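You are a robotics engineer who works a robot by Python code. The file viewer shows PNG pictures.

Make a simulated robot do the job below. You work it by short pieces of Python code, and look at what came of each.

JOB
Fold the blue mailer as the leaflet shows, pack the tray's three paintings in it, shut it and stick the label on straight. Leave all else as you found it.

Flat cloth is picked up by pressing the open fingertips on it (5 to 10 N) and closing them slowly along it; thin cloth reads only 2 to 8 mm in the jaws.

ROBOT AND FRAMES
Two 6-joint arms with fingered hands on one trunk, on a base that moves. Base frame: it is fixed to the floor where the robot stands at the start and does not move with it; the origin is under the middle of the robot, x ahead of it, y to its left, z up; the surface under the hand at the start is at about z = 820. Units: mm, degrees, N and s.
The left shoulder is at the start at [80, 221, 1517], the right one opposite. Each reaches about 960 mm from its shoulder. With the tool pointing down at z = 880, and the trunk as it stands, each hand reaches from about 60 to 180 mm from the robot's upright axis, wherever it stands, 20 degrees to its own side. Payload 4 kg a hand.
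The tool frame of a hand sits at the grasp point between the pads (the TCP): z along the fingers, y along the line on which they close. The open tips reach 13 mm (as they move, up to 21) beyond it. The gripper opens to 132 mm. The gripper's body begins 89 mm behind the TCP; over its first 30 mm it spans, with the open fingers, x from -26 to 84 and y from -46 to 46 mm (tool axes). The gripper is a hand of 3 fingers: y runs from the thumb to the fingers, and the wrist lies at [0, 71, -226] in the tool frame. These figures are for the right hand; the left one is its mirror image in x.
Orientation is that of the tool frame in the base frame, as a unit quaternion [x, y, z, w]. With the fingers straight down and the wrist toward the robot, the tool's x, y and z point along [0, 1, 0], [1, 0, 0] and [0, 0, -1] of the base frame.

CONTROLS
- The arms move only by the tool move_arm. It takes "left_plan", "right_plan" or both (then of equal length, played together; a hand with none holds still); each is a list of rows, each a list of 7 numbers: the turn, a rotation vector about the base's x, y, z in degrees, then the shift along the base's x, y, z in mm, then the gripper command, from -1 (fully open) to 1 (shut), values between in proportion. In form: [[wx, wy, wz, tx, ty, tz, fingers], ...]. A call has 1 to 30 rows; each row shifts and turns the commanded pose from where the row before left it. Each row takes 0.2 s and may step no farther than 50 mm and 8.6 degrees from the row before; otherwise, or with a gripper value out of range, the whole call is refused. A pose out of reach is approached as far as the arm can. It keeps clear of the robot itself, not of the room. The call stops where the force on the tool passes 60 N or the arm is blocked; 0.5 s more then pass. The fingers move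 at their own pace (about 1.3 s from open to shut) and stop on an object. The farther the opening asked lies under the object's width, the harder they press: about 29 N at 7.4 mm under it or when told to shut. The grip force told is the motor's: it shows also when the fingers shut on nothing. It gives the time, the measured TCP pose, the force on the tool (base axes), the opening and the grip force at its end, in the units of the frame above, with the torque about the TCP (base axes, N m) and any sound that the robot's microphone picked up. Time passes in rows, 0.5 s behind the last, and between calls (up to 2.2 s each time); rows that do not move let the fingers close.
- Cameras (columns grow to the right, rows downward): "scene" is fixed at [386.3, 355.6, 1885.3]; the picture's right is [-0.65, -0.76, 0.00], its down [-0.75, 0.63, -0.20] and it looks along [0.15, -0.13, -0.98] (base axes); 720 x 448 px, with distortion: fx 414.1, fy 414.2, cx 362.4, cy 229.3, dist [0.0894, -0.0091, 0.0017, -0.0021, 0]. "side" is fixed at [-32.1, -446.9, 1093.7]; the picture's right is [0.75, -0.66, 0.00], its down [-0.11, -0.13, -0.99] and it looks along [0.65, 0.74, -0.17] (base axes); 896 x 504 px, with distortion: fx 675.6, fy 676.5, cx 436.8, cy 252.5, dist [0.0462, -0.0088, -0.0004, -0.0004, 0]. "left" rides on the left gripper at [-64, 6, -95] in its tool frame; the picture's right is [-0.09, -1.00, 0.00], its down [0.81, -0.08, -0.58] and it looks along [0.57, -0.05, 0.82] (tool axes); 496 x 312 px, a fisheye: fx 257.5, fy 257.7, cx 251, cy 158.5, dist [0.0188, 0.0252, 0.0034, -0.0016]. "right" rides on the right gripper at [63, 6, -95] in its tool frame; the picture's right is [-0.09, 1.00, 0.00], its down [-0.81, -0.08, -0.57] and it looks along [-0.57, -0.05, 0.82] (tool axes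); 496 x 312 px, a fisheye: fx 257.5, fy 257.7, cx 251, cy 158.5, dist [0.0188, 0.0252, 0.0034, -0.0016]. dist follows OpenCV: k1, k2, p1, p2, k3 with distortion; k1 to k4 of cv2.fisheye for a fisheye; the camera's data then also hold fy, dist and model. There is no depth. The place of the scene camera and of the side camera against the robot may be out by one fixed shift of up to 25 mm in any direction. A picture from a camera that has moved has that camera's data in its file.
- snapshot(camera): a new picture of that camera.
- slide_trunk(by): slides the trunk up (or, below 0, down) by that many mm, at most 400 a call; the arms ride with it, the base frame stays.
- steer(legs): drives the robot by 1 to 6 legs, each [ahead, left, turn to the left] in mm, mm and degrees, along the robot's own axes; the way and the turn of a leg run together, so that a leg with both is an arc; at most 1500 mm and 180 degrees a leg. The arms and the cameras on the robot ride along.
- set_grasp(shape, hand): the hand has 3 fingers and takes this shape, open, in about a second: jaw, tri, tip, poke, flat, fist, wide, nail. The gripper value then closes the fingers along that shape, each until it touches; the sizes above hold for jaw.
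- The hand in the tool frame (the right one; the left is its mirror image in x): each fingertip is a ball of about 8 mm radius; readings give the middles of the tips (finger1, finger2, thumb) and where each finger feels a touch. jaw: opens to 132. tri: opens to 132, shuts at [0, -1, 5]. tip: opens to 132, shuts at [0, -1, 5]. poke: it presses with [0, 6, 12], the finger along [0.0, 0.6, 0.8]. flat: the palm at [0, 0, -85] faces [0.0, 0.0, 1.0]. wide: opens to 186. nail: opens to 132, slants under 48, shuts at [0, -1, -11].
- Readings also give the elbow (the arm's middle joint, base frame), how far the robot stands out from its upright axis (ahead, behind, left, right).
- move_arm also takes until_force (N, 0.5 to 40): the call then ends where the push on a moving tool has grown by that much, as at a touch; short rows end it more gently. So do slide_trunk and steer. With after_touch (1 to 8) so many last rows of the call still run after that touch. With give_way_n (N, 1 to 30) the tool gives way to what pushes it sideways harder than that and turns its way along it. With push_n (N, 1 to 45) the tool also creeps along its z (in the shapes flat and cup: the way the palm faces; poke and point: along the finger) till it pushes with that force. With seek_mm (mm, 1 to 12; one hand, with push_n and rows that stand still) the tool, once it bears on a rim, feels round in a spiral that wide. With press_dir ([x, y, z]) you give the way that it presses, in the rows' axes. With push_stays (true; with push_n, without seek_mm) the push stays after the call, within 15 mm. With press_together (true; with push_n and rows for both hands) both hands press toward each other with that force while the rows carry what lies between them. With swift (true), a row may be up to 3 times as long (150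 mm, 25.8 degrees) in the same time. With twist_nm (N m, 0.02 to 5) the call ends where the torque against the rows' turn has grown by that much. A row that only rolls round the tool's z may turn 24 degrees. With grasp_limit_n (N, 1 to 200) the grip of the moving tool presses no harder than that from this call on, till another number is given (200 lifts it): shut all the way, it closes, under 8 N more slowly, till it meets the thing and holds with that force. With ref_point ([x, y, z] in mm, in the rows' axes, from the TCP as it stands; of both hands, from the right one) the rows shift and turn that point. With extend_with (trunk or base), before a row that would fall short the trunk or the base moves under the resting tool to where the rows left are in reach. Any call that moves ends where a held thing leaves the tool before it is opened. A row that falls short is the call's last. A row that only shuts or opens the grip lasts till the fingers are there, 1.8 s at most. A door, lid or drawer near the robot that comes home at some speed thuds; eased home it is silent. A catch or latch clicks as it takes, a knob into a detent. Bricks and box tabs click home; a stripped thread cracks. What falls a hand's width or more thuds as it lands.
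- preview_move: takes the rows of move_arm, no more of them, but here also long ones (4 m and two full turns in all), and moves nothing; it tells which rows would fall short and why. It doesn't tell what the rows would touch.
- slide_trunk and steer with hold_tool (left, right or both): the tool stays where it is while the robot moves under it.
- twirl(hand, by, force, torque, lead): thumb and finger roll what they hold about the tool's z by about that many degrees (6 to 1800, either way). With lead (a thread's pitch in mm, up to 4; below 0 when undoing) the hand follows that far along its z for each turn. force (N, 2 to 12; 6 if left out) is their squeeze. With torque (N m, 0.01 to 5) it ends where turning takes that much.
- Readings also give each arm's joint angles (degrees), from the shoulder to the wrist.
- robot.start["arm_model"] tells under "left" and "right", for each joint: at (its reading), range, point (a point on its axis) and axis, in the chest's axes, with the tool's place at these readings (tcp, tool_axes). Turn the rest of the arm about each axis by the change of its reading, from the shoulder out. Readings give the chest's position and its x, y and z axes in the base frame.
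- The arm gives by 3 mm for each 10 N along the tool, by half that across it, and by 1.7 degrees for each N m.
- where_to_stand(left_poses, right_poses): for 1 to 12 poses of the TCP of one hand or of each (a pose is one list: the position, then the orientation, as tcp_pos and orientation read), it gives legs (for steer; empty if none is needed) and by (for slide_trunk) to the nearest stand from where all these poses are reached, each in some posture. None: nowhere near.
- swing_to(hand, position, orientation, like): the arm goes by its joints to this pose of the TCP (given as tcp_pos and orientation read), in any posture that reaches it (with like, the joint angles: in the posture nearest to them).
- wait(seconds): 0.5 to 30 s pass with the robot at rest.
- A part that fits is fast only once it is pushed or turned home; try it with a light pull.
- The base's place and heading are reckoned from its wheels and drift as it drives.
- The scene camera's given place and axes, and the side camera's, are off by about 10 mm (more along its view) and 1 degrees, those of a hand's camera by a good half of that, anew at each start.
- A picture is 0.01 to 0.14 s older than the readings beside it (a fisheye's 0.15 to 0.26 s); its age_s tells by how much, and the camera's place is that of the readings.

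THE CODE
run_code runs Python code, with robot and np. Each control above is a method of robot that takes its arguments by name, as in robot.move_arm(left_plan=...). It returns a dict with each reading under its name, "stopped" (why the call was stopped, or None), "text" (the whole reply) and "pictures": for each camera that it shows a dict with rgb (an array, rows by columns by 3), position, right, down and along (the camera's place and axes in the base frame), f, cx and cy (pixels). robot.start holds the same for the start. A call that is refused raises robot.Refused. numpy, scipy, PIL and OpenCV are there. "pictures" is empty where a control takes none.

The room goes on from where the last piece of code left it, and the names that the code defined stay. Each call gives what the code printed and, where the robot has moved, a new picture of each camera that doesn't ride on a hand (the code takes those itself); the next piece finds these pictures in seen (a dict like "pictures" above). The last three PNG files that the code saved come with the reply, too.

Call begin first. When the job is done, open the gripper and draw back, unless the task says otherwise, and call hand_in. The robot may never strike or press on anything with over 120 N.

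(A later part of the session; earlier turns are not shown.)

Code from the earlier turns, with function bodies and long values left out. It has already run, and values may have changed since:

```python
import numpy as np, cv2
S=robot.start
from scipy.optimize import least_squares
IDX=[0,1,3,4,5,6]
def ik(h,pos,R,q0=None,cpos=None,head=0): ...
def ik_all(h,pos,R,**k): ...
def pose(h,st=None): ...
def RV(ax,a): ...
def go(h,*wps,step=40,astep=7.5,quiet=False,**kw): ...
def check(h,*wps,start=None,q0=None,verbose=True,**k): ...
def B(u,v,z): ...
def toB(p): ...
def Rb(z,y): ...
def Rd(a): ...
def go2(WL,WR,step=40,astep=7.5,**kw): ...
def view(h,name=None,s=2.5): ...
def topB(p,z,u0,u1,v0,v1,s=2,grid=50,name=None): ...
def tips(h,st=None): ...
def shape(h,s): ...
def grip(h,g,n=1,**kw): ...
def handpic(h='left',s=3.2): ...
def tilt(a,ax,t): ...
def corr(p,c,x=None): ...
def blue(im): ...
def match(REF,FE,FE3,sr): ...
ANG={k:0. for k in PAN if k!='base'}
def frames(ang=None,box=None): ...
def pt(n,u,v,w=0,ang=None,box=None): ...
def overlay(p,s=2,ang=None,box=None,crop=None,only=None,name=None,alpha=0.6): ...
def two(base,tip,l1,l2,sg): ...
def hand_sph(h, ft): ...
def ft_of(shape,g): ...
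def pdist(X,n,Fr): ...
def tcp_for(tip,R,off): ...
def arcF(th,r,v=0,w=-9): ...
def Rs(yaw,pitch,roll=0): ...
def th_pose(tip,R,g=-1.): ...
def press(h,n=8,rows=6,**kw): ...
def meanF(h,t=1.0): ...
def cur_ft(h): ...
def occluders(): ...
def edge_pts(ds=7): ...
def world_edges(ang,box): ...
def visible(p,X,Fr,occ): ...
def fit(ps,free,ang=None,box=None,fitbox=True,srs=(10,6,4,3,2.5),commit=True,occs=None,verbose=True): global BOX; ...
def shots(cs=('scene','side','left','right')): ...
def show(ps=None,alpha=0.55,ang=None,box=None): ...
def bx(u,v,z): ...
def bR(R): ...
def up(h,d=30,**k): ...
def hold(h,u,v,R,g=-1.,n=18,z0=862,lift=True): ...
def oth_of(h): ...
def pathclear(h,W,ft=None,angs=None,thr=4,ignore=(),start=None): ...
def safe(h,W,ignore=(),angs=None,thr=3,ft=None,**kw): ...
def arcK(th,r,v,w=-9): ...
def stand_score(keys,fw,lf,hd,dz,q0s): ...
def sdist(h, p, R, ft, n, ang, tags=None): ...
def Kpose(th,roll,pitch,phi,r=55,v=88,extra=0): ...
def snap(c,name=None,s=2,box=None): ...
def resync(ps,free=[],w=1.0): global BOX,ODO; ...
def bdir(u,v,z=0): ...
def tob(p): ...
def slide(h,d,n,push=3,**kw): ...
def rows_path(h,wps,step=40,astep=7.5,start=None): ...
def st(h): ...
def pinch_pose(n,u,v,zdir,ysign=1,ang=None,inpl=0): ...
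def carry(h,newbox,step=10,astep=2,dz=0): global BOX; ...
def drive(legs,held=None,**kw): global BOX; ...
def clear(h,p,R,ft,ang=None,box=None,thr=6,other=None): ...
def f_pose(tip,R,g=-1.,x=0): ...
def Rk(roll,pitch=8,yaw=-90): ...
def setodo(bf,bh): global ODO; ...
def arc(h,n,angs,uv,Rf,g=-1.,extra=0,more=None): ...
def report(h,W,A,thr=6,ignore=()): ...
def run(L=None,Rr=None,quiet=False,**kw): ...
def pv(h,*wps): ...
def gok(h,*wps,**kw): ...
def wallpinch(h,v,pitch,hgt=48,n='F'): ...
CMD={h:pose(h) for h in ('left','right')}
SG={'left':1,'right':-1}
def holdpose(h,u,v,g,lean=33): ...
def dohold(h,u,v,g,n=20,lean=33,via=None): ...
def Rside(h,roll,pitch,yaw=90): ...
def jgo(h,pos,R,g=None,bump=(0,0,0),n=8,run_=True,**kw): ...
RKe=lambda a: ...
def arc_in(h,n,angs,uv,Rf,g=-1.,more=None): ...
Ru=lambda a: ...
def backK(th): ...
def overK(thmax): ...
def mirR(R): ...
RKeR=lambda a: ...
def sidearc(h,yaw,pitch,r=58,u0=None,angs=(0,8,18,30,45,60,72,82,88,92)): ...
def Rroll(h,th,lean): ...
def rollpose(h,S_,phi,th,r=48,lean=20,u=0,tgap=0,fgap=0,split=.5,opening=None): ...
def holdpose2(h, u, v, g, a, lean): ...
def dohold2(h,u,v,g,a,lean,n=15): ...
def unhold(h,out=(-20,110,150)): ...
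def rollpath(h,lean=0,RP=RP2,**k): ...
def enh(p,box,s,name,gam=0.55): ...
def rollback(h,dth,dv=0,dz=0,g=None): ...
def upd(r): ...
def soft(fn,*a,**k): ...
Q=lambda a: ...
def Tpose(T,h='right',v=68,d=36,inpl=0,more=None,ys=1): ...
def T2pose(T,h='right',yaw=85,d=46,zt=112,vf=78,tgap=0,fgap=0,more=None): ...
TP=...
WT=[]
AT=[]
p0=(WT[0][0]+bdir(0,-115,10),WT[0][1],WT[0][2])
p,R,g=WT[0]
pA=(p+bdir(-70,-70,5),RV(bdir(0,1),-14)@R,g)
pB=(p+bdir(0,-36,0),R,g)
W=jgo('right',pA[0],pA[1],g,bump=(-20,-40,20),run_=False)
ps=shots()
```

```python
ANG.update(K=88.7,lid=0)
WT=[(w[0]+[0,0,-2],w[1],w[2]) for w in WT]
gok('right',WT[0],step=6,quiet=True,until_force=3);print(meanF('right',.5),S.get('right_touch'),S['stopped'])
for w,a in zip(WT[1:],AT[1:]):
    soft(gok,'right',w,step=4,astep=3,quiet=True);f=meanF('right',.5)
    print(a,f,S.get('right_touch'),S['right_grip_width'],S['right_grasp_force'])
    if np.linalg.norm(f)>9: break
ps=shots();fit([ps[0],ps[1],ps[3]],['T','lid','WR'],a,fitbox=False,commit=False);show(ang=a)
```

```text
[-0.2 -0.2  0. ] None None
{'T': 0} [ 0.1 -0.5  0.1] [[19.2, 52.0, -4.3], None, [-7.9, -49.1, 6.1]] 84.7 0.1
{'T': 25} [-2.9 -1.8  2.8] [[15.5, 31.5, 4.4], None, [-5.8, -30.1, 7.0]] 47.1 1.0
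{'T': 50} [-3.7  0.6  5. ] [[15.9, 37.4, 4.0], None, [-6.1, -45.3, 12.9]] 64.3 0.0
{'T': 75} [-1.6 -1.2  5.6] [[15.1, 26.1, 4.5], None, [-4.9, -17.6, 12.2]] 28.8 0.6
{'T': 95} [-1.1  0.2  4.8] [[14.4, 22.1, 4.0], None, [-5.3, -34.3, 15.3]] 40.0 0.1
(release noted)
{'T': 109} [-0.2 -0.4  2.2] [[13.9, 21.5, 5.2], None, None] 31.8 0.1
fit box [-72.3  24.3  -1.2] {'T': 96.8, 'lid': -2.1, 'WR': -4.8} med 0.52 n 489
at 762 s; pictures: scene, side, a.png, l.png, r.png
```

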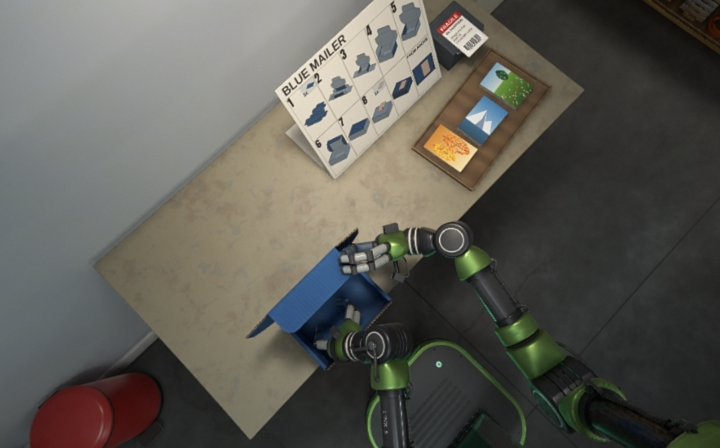

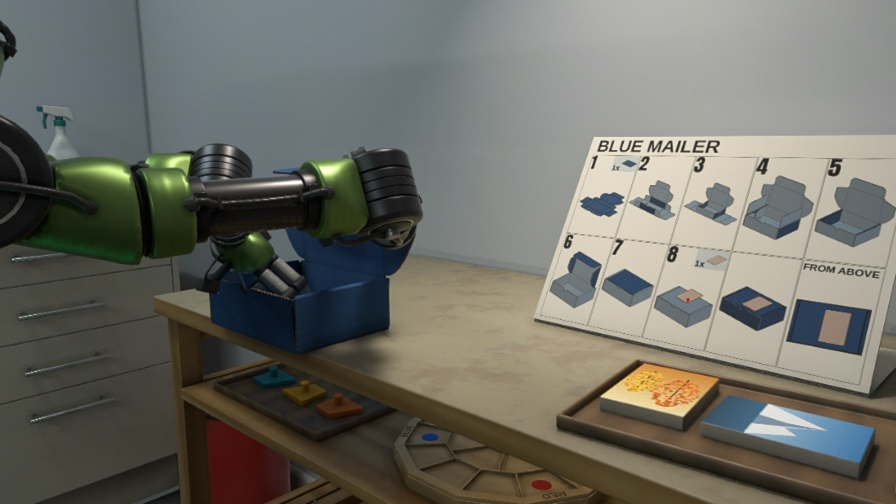

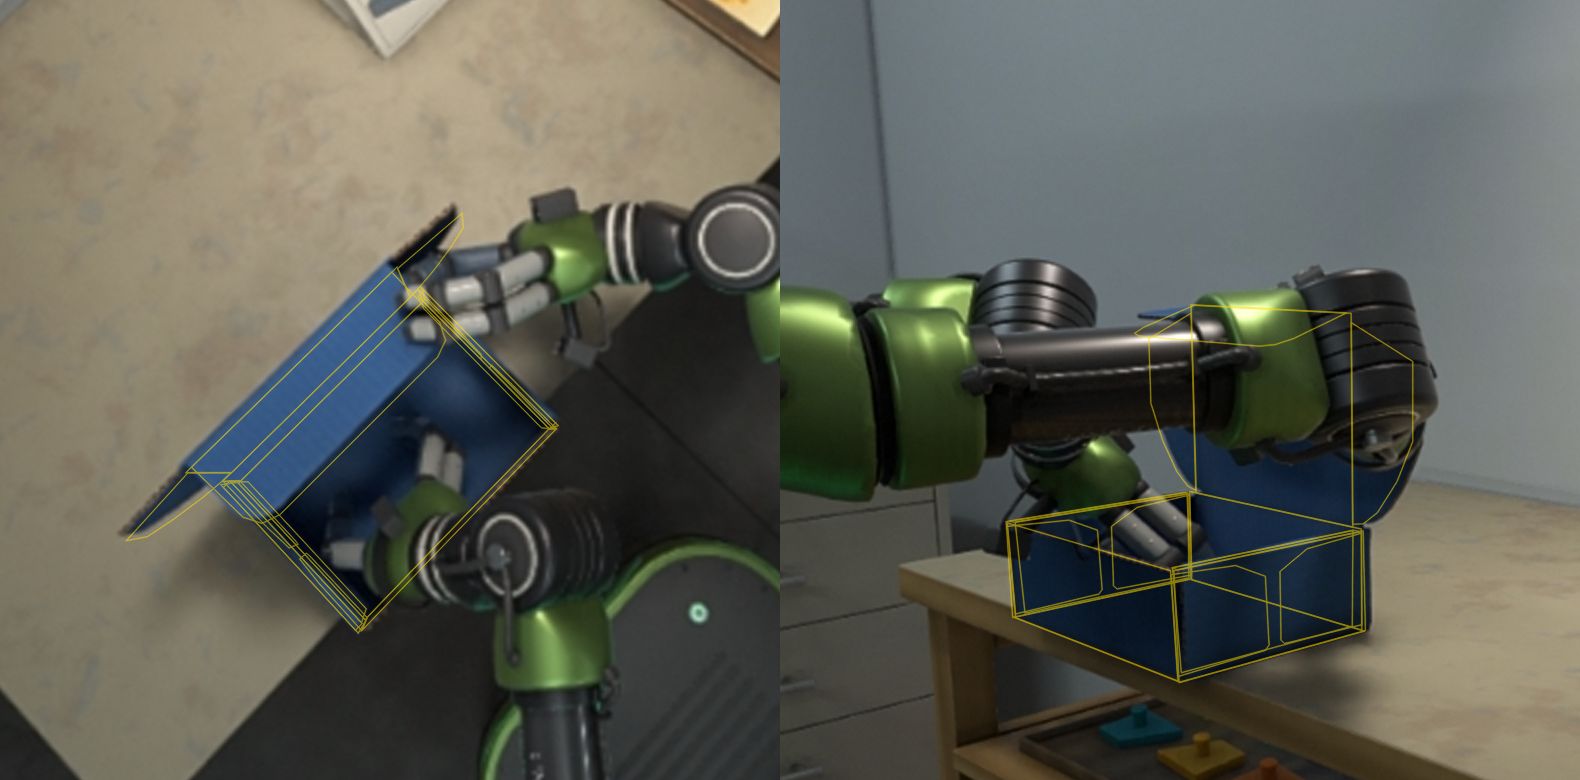

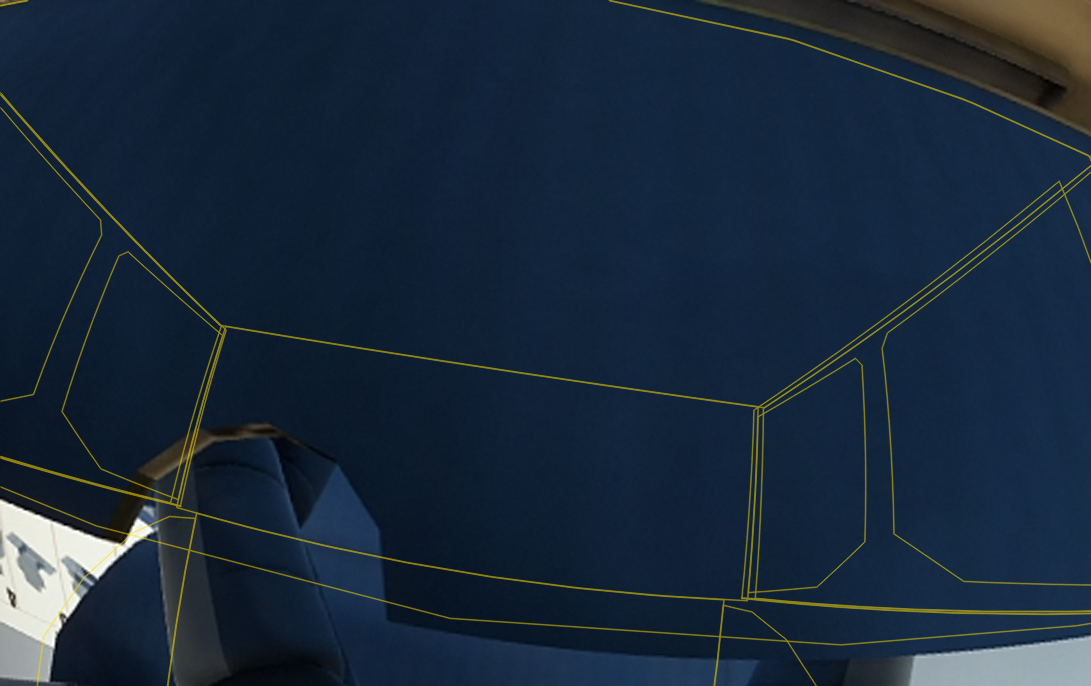

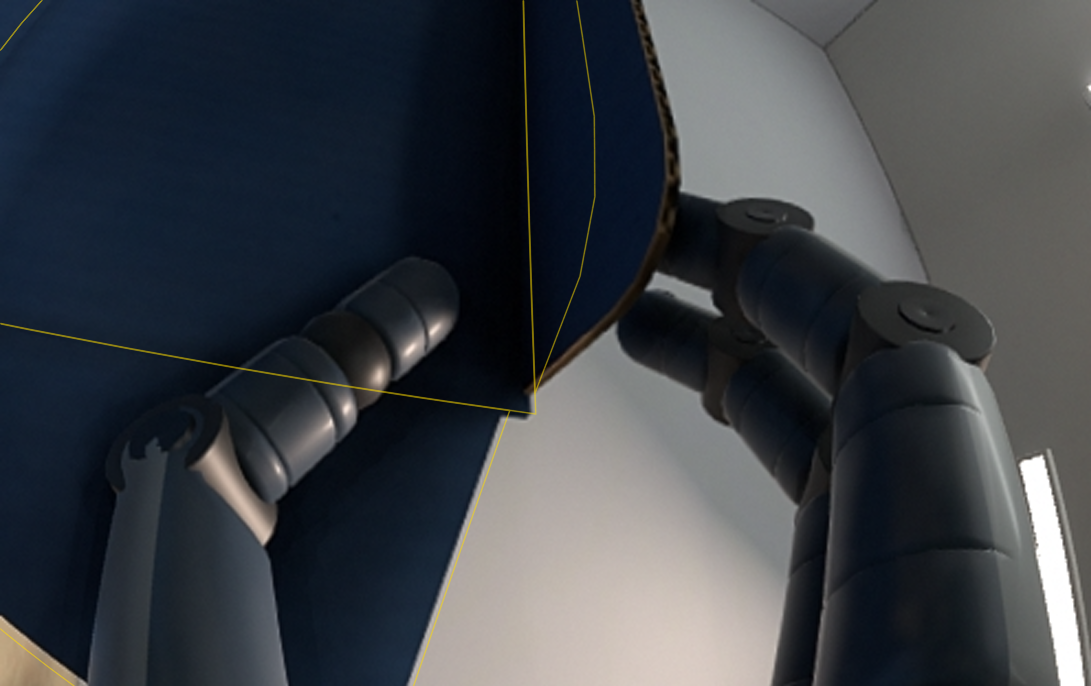

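```python
soft(gok,'right',WT[-1],step=4,astep=3,quiet=True);print(meanF('right',.5),S.get('right_touch'))
a,_=fit(shots(('scene','side','right')),['T','lid'],{'T':108},fitbox=False,commit=False)
for w in (WT[5],WT[4],WT[3]):
    soft(gok,'right',(w[0]+bdir(-4,0,0),w[1],w[2]),step=5,astep=4,quiet=True)
p,R=CMD['right']
soft(gok,'right',(p+bdir(-12,-45,0),R),(p+bdir(-25,-120,0),R),step=12,quiet=True)
ps=shots();fit([ps[0],ps[1],ps[3]],['T','lid','WR'],{'T':70},fitbox=False);show()
```

```text
[-0.8 -0.2  2.8] [[14.4, 16.8, 4.2], None, None]
fit box [-72.3  24.3  -1.2] {'T': 108.2, 'lid': -2.4} med 0.48 n 465
fit box [-72.3  24.3  -1.2] {'T': 79.0, 'lid': -5.3, 'WR': -6.2} med 0.53 n 687
at 770 s; pictures: scene, side, a.png, l.png, r.png
```

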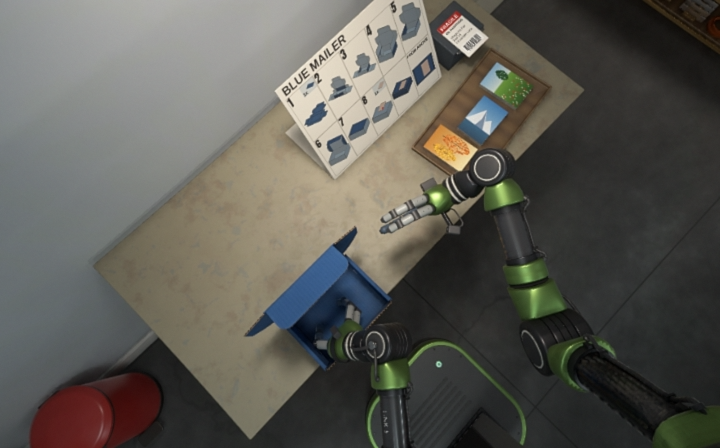

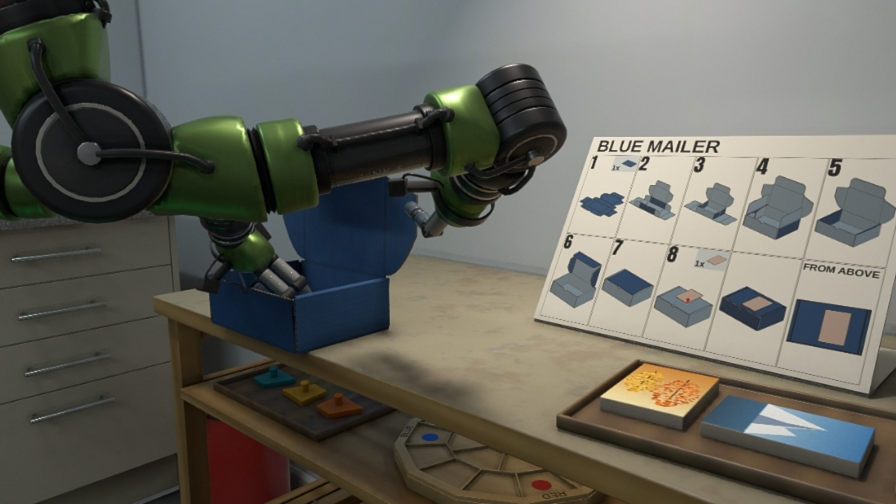

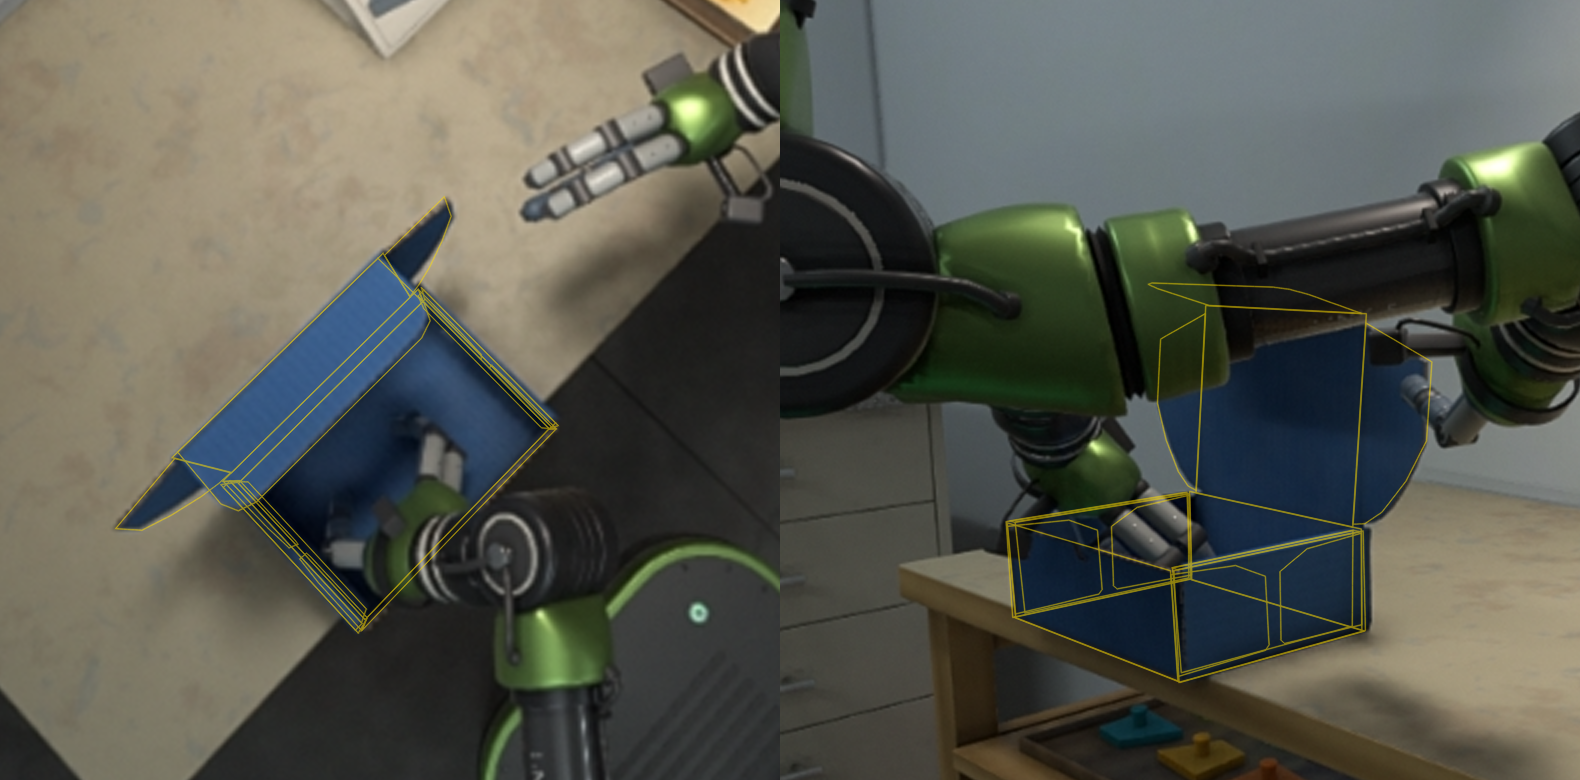

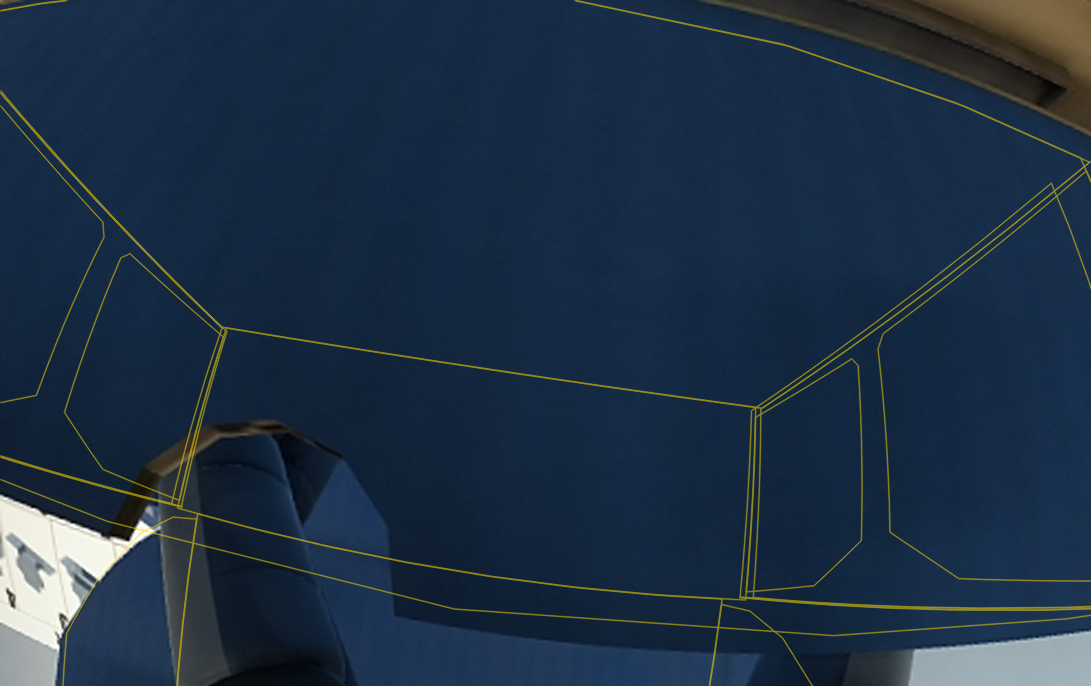

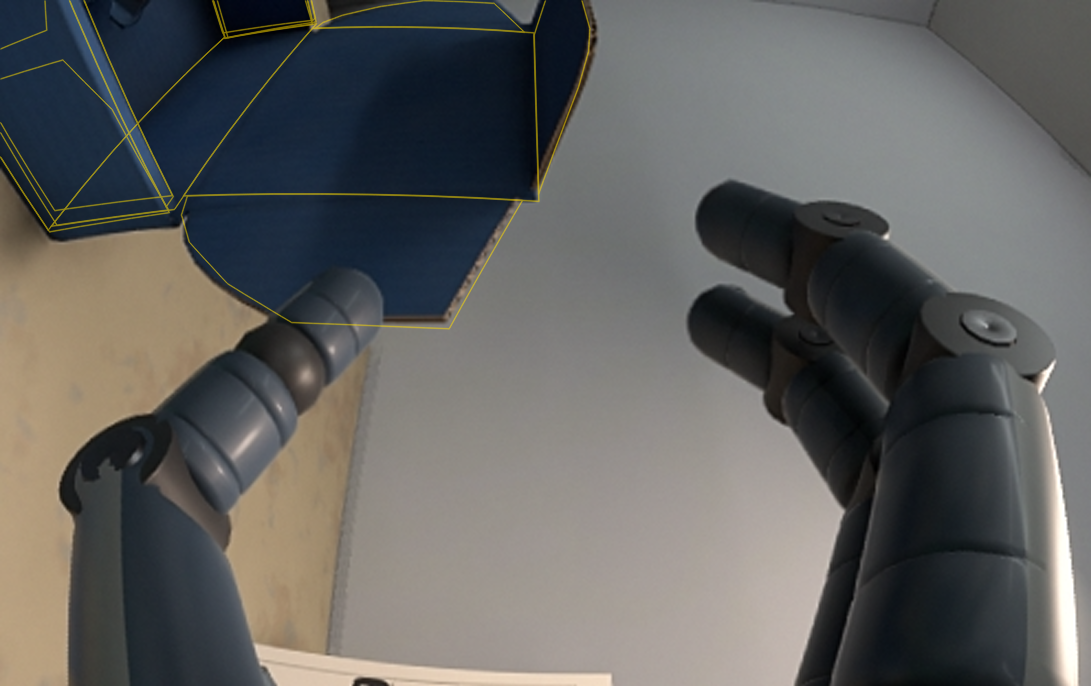

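```python
ANG['WR']=0
fit([ps[0],ps[1],ps[3]],['T','lid','K'])
def wingarc(h,Wmax=114,zp=56,d=41):
    s=SG[h];n='WL' if s>0 else 'WR';W=[];A=[];l0=ANG['lid']
    for a,dl,yaw in [(-10,0,88),(8,3,88),(25,7,88),(45,9,86),(65,7,84),(85,3,82),(100,0,82),(Wmax,-1,82)]:
        w,an=arc(h,n,[a],(149+zp,s*(96.6+d)),Rside(h,8,4,yaw),more={'lid':l0+dl});W+=w;A+=an
    return W,A
WW,AW=wingarc('right');report('right',WW,AW,thr=8)
p0=(WW[0][0]+bdir(6,-55,0),WW[0][1],-1.);p1=(WW[0][0]+bdir(-40,-95,15),WW[0][1],-1.)
print(pathclear('right',[p1,p0,WW[0]],None,None,5,()),pv('right',p1,p0,*WW));check('right',p1,p0,*WW)
```

```text
fit box [-69.9  22.2  -0.4] {'T': 77.3, 'lid': -1.2, 'K': 86.4} med 0.36 n 696
{'WR': -10, 'lid': -1} {'WR:t2': -2.0, 'WR:t3': -0.0}
{'WR': 8, 'lid': 2} {'WR:t2': 1.0, 'WR:t3': -0.0}
{'WR': 25, 'lid': 6} {'WR:t3': -0.0}
{'WR': 45, 'lid': 8} {'WR:t3': 0.0}
{'WR': 65, 'lid': 6} {'WR:t3': -0.0}
{'WR': 85, 'lid': 2} {'WR:t3': 0.0}
{'WR': 100, 'lid': -1} {'WR:t3': 0.0}
{'WR': 114, 'lid': -2} {'WR:t3': 0.0}
{} None
right maxerr 0.0 at 6/13 min [  14.   11.   61.   46. -108. -108.] max [ 28.  31.  91.  50. -97. -90.] end [ 14.  11.  91.  48. -97. -90.] jump 9.0
at 770 s; pictures: scene, side
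```

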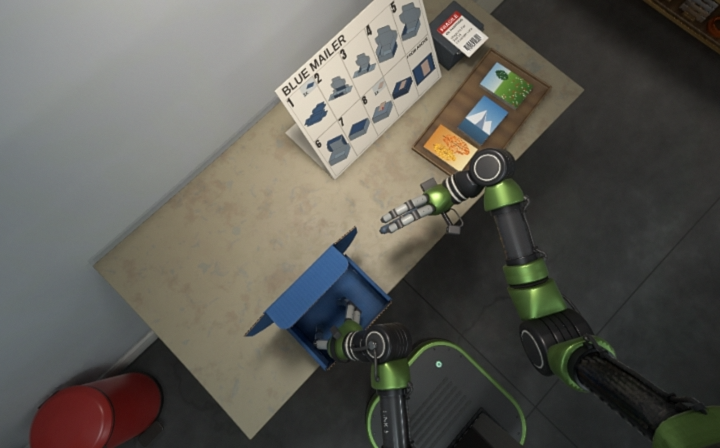

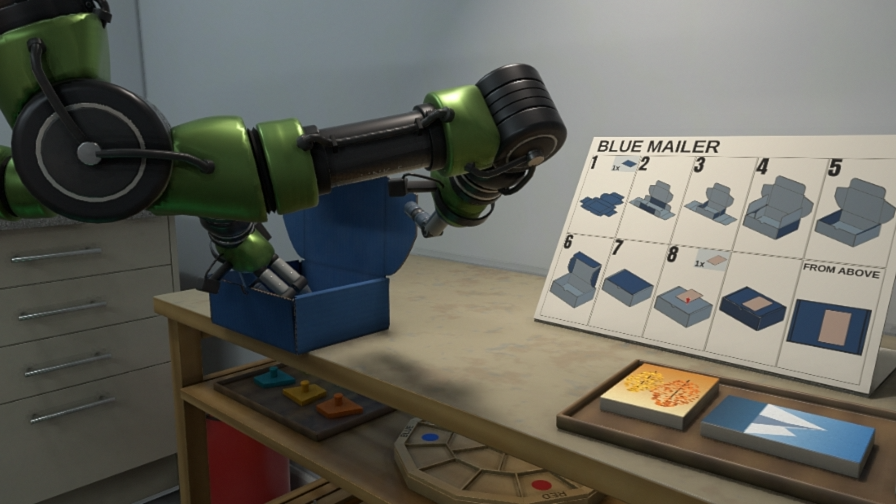

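```python
safe('right',[p1,p0,WW[0]],step=18)
gok('right',*WW[1:5],step=5,quiet=True);print(meanF('right',.5),S.get('right_touch'))
a,_=fit(shots(('scene','side','right')),['WR','lid'],{'WR':58,'lid':12},fitbox=False,commit=False);show(ang=a)
```

```text
[ 2.8 -3.  -1.4] [None, None, [5.2, -79.5, 9.1]]
fit box [-69.9  22.2  -0.4] {'WR': 46.5, 'lid': 14.9} med 0.50 n 676
at 777 s; pictures: scene, side, a.png, l.png, r.png
```

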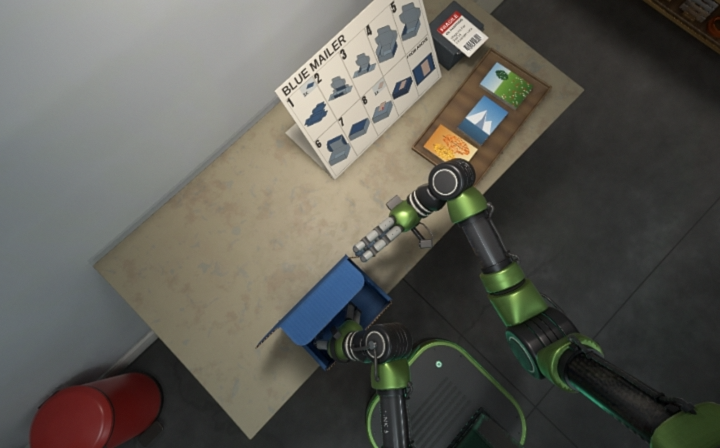

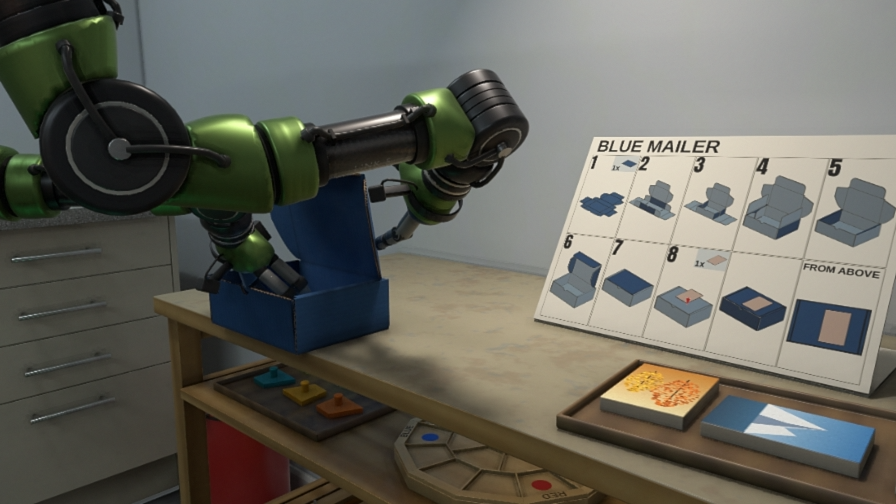

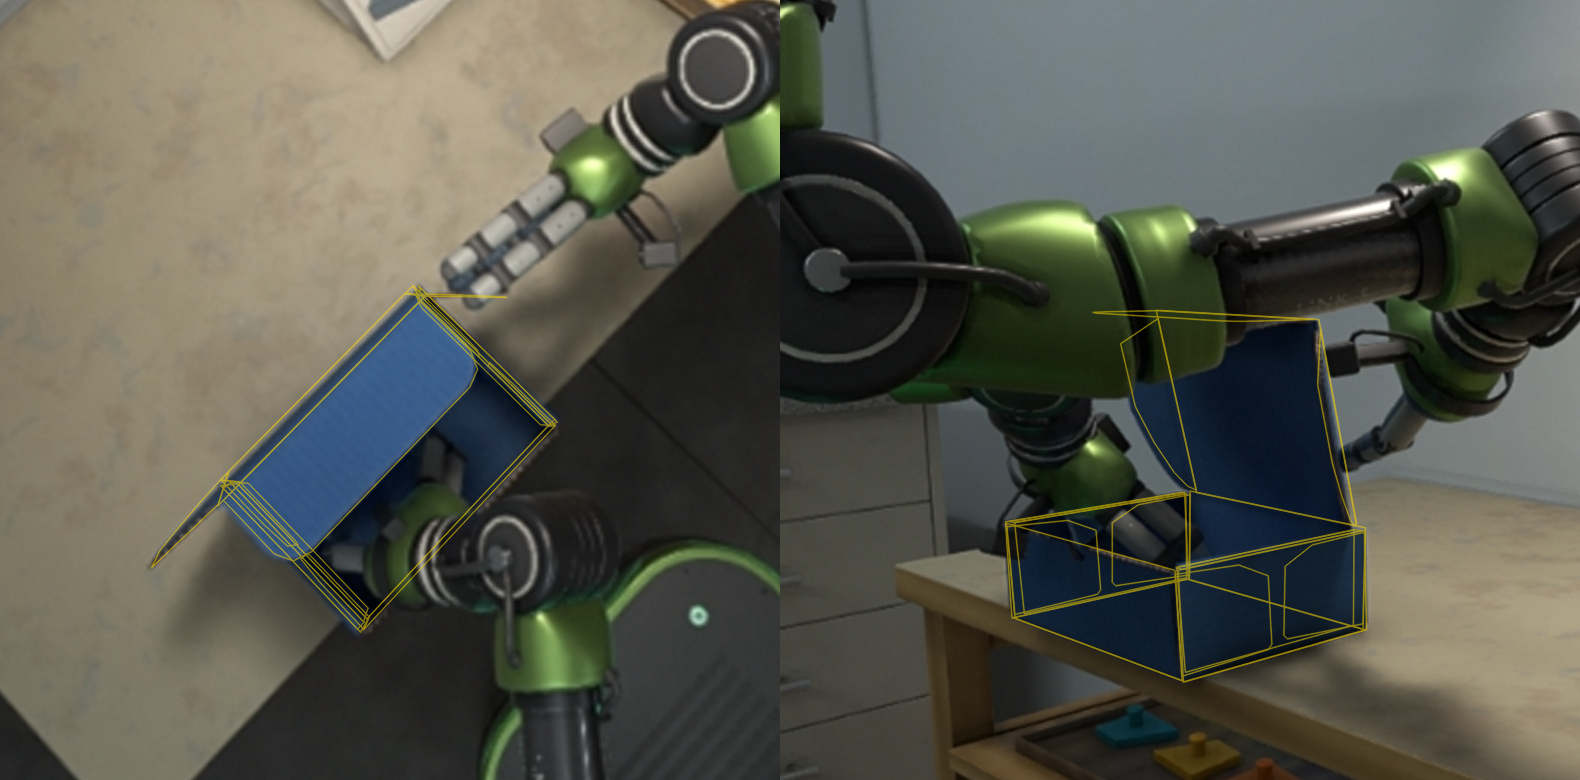

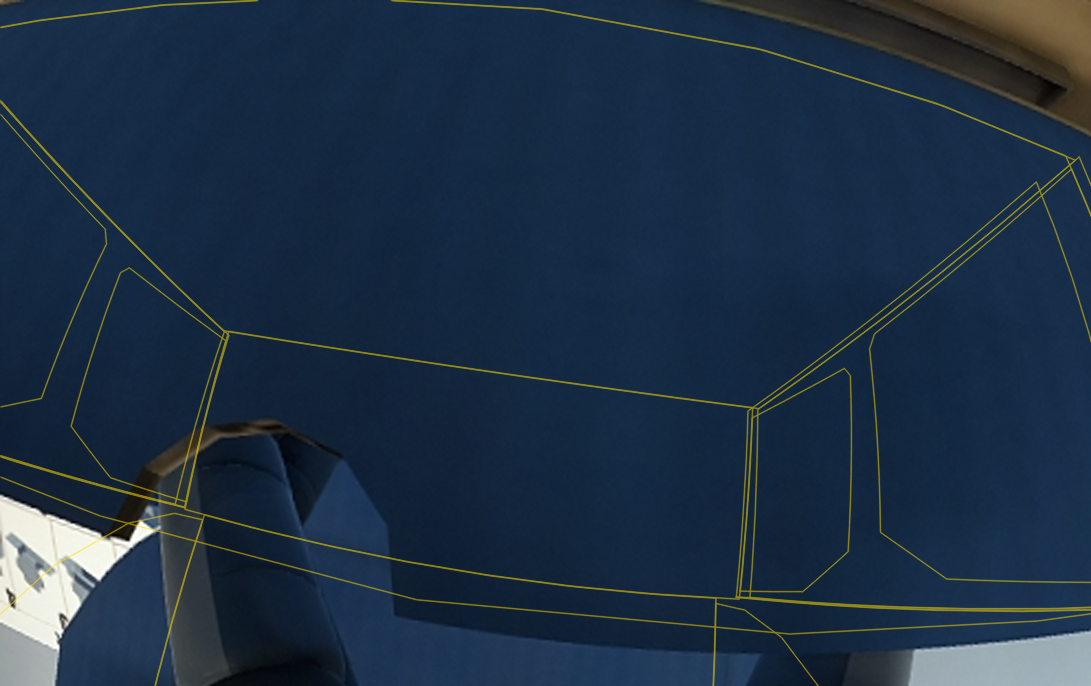

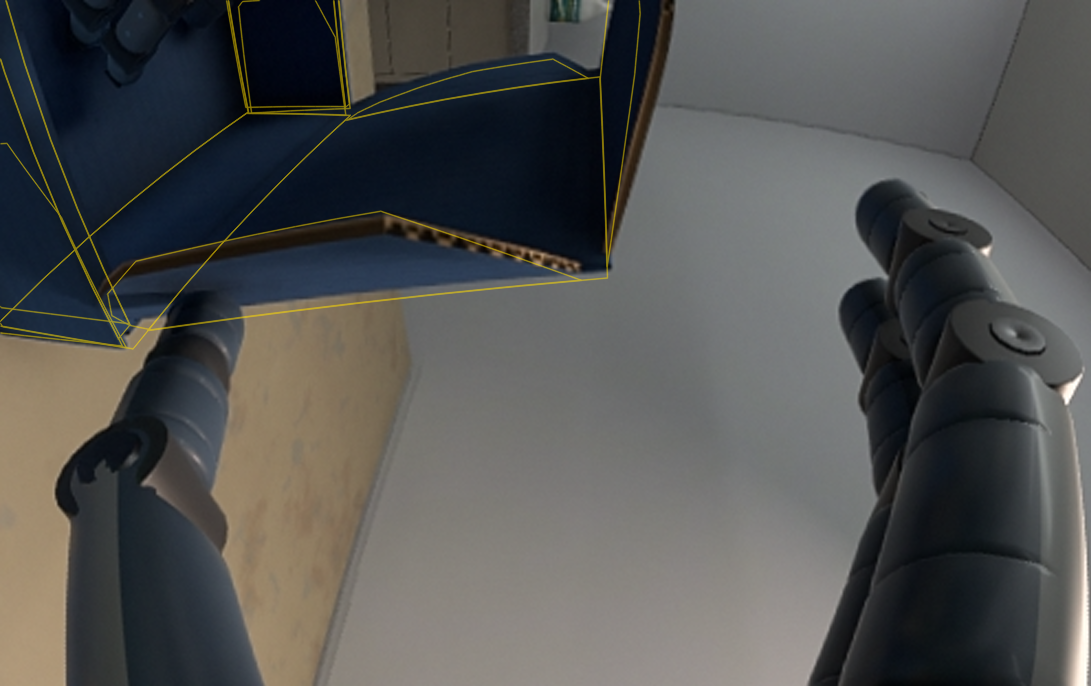

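```python
ANG.update(K=89,lid=0,T=74);BOX=np.array([-70.8,23.3,-0.8])
W2=[]
for a,dl in [(70,8),(85,5),(100,2),(113,1)]:
    w,an=arc('right','WR',[a],(149+56,-(96.6+41)),Rside('right',8,4,82),more={'lid':dl});W2+=w
for w in W2:
    gok('right',w,step=4,quiet=True);print(meanF('right',.5),S.get('right_touch'))
a,_=fit(shots(('scene','side','right')),['WR','lid','K'],{'WR':113,'lid':0},fitbox=False,commit=False)
p,R=CMD['right'];gok('right',(p+bdir(0,-30,0),R),step=5,quiet=True);gok('right',(p+bdir(-25,-100,10),R),step=20,quiet=True)
ps=shots();fit([ps[0],ps[1],ps[3]],['T','lid','WR','K'],{'WR':76});show()
```

```text
[ 2.4 -2.5  1.4] [None, None, [5.1, -76.4, 10.7]]
[ 0.7 -3.3  1.1] [None, None, [3.8, -75.5, 10.6]]
[ 0.7 -2.7  0.5] [None, None, [0.6, -75.1, 11.3]]
[ 0.3 -3.2  0.5] [None, None, [-2.5, -74.7, 11.1]]
fit box [-70.8  23.3  -0.8] {'WR': 107.3, 'lid': 4.0, 'K': 90.3} med 0.51 n 600
fit box [-70.4  22.4  -0.1] {'T': 77.2, 'lid': 1.7, 'WR': 74.4, 'K': 90.2} med 0.39 n 735
at 787 s; pictures: scene, side, a.png, l.png, r.png
```

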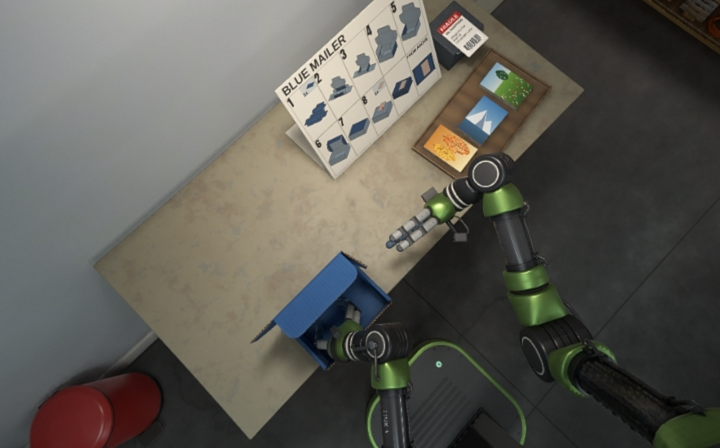

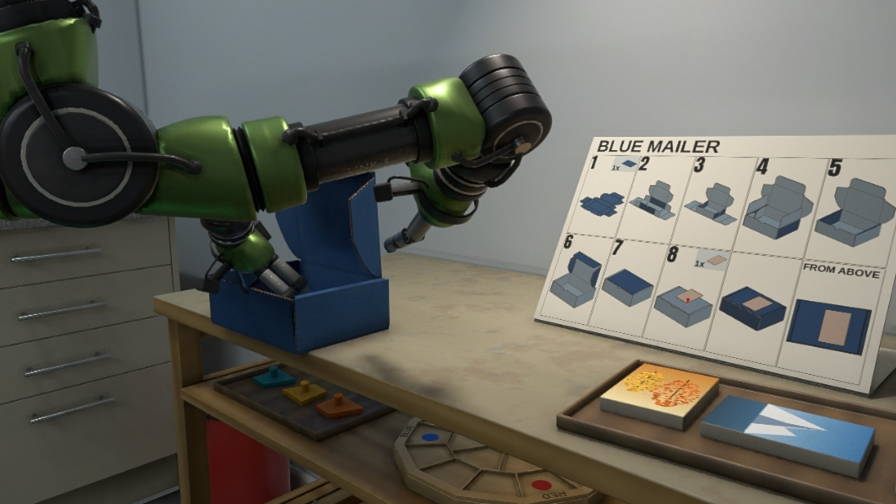

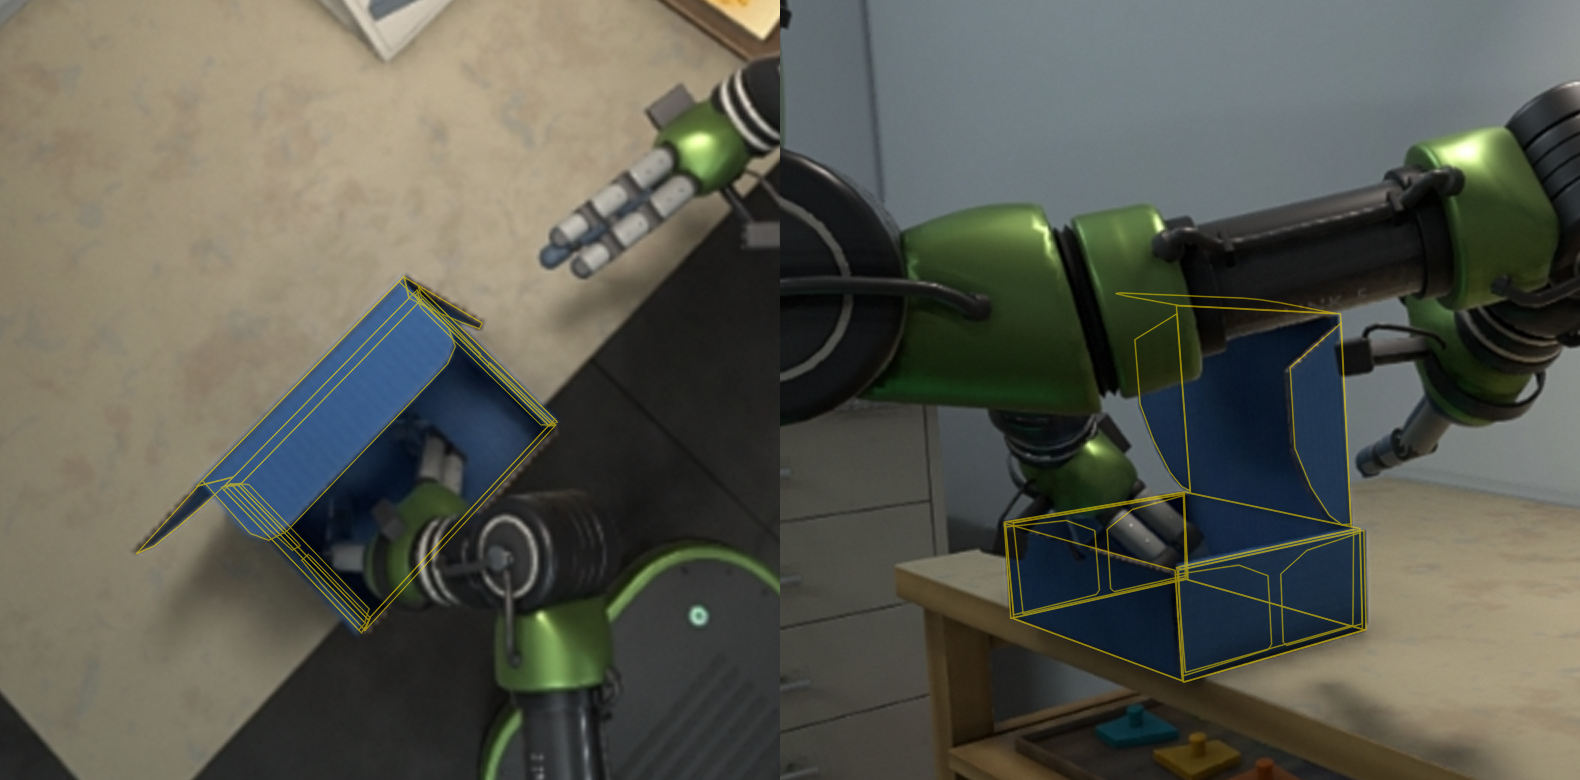

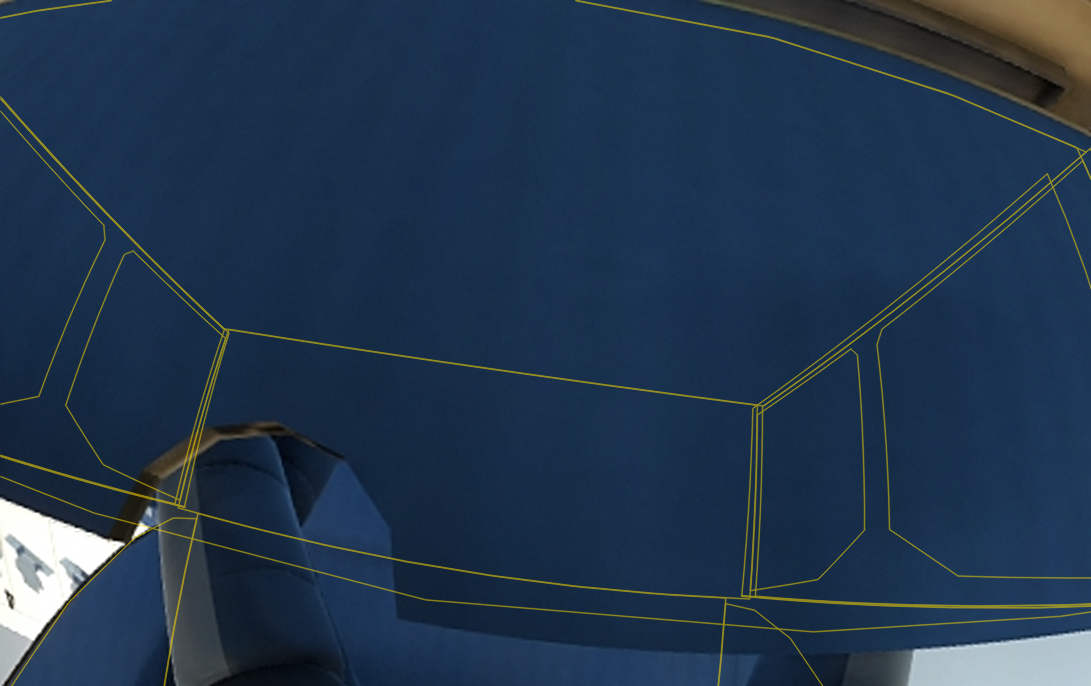

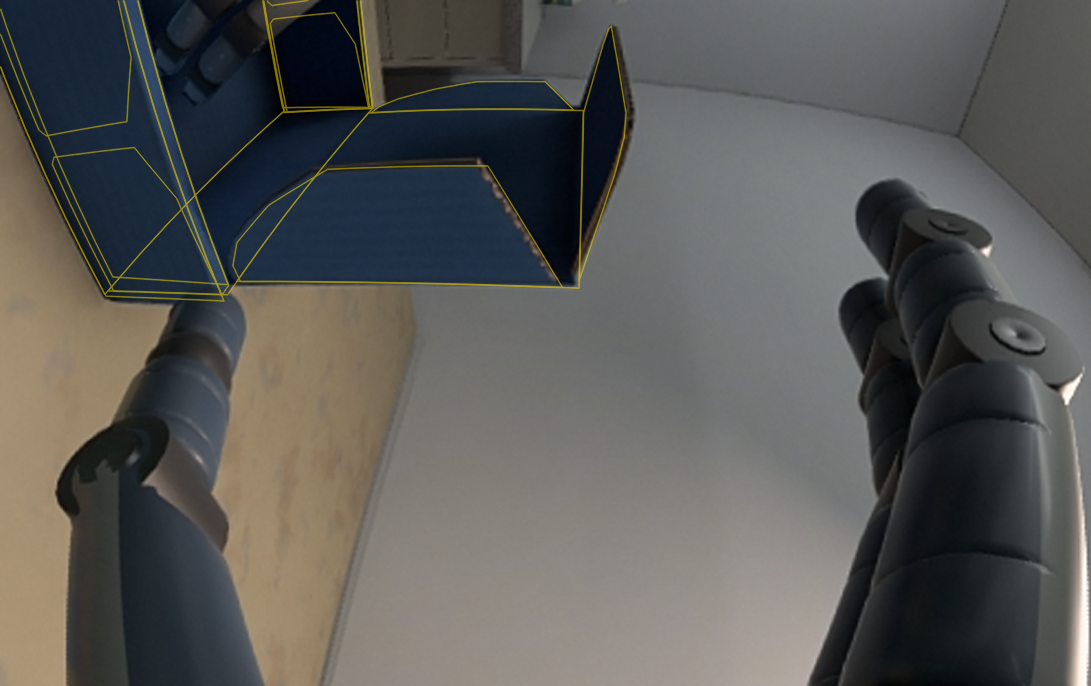

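```python
p,R=pose('left');soft(go,'left',(p+[0,0,12],R),step=4,quiet=True)
p,R=pose('left');safe('left',[(p+bdir(-10,-6,15),R),(p+bdir(-15,-6,90),R),(p+bdir(-30,120,140),R)],ignore=('base','table'),step=25,thr=2)
WW,AW=wingarc('left')
p1=(WW[0][0]+bdir(-50,100,15),WW[0][1],-1.)
W=jgo('left',p1[0],p1[1],-1.,bump=(-30,40,20),run_=False);print(pathclear('left',W,None,None,6,()),pv('left',*W))
safe('left',W,step=35,thr=5)
p,R,g=holdpose('right',-3,-20,0.1)
W=jgo('right',p+bdir(-25,0,115),R,g,bump=(-70,-10,30),run_=False);print(pathclear('right',W,None,None,6,()),pv('right',*W))
safe('right',W,step=35,thr=5)
dohold('right',-3,-20,0.1,n=18)
ps=shots();fit(ps[:3],['T','lid','WR','K','WL']);show()
```

```text
{} None
{} None
right [[-7.0, 18.0, 832.0], [14.0, 16.0, 845.0], [3.0, -59.0, 834.0]] F [-2.6 -0.6 18.5] [[15.8, 38.3, 13.3], None, [4.6, -42.7, 13.6]]
fit box [-69.5  23.9  -0.2] {'T': 76.8, 'lid': 1.2, 'WR': 73.3, 'K': 91.0, 'WL': 1.6} med 0.40 n 864
at 804 s; pictures: scene, side, a.png, l.png, r.png
```

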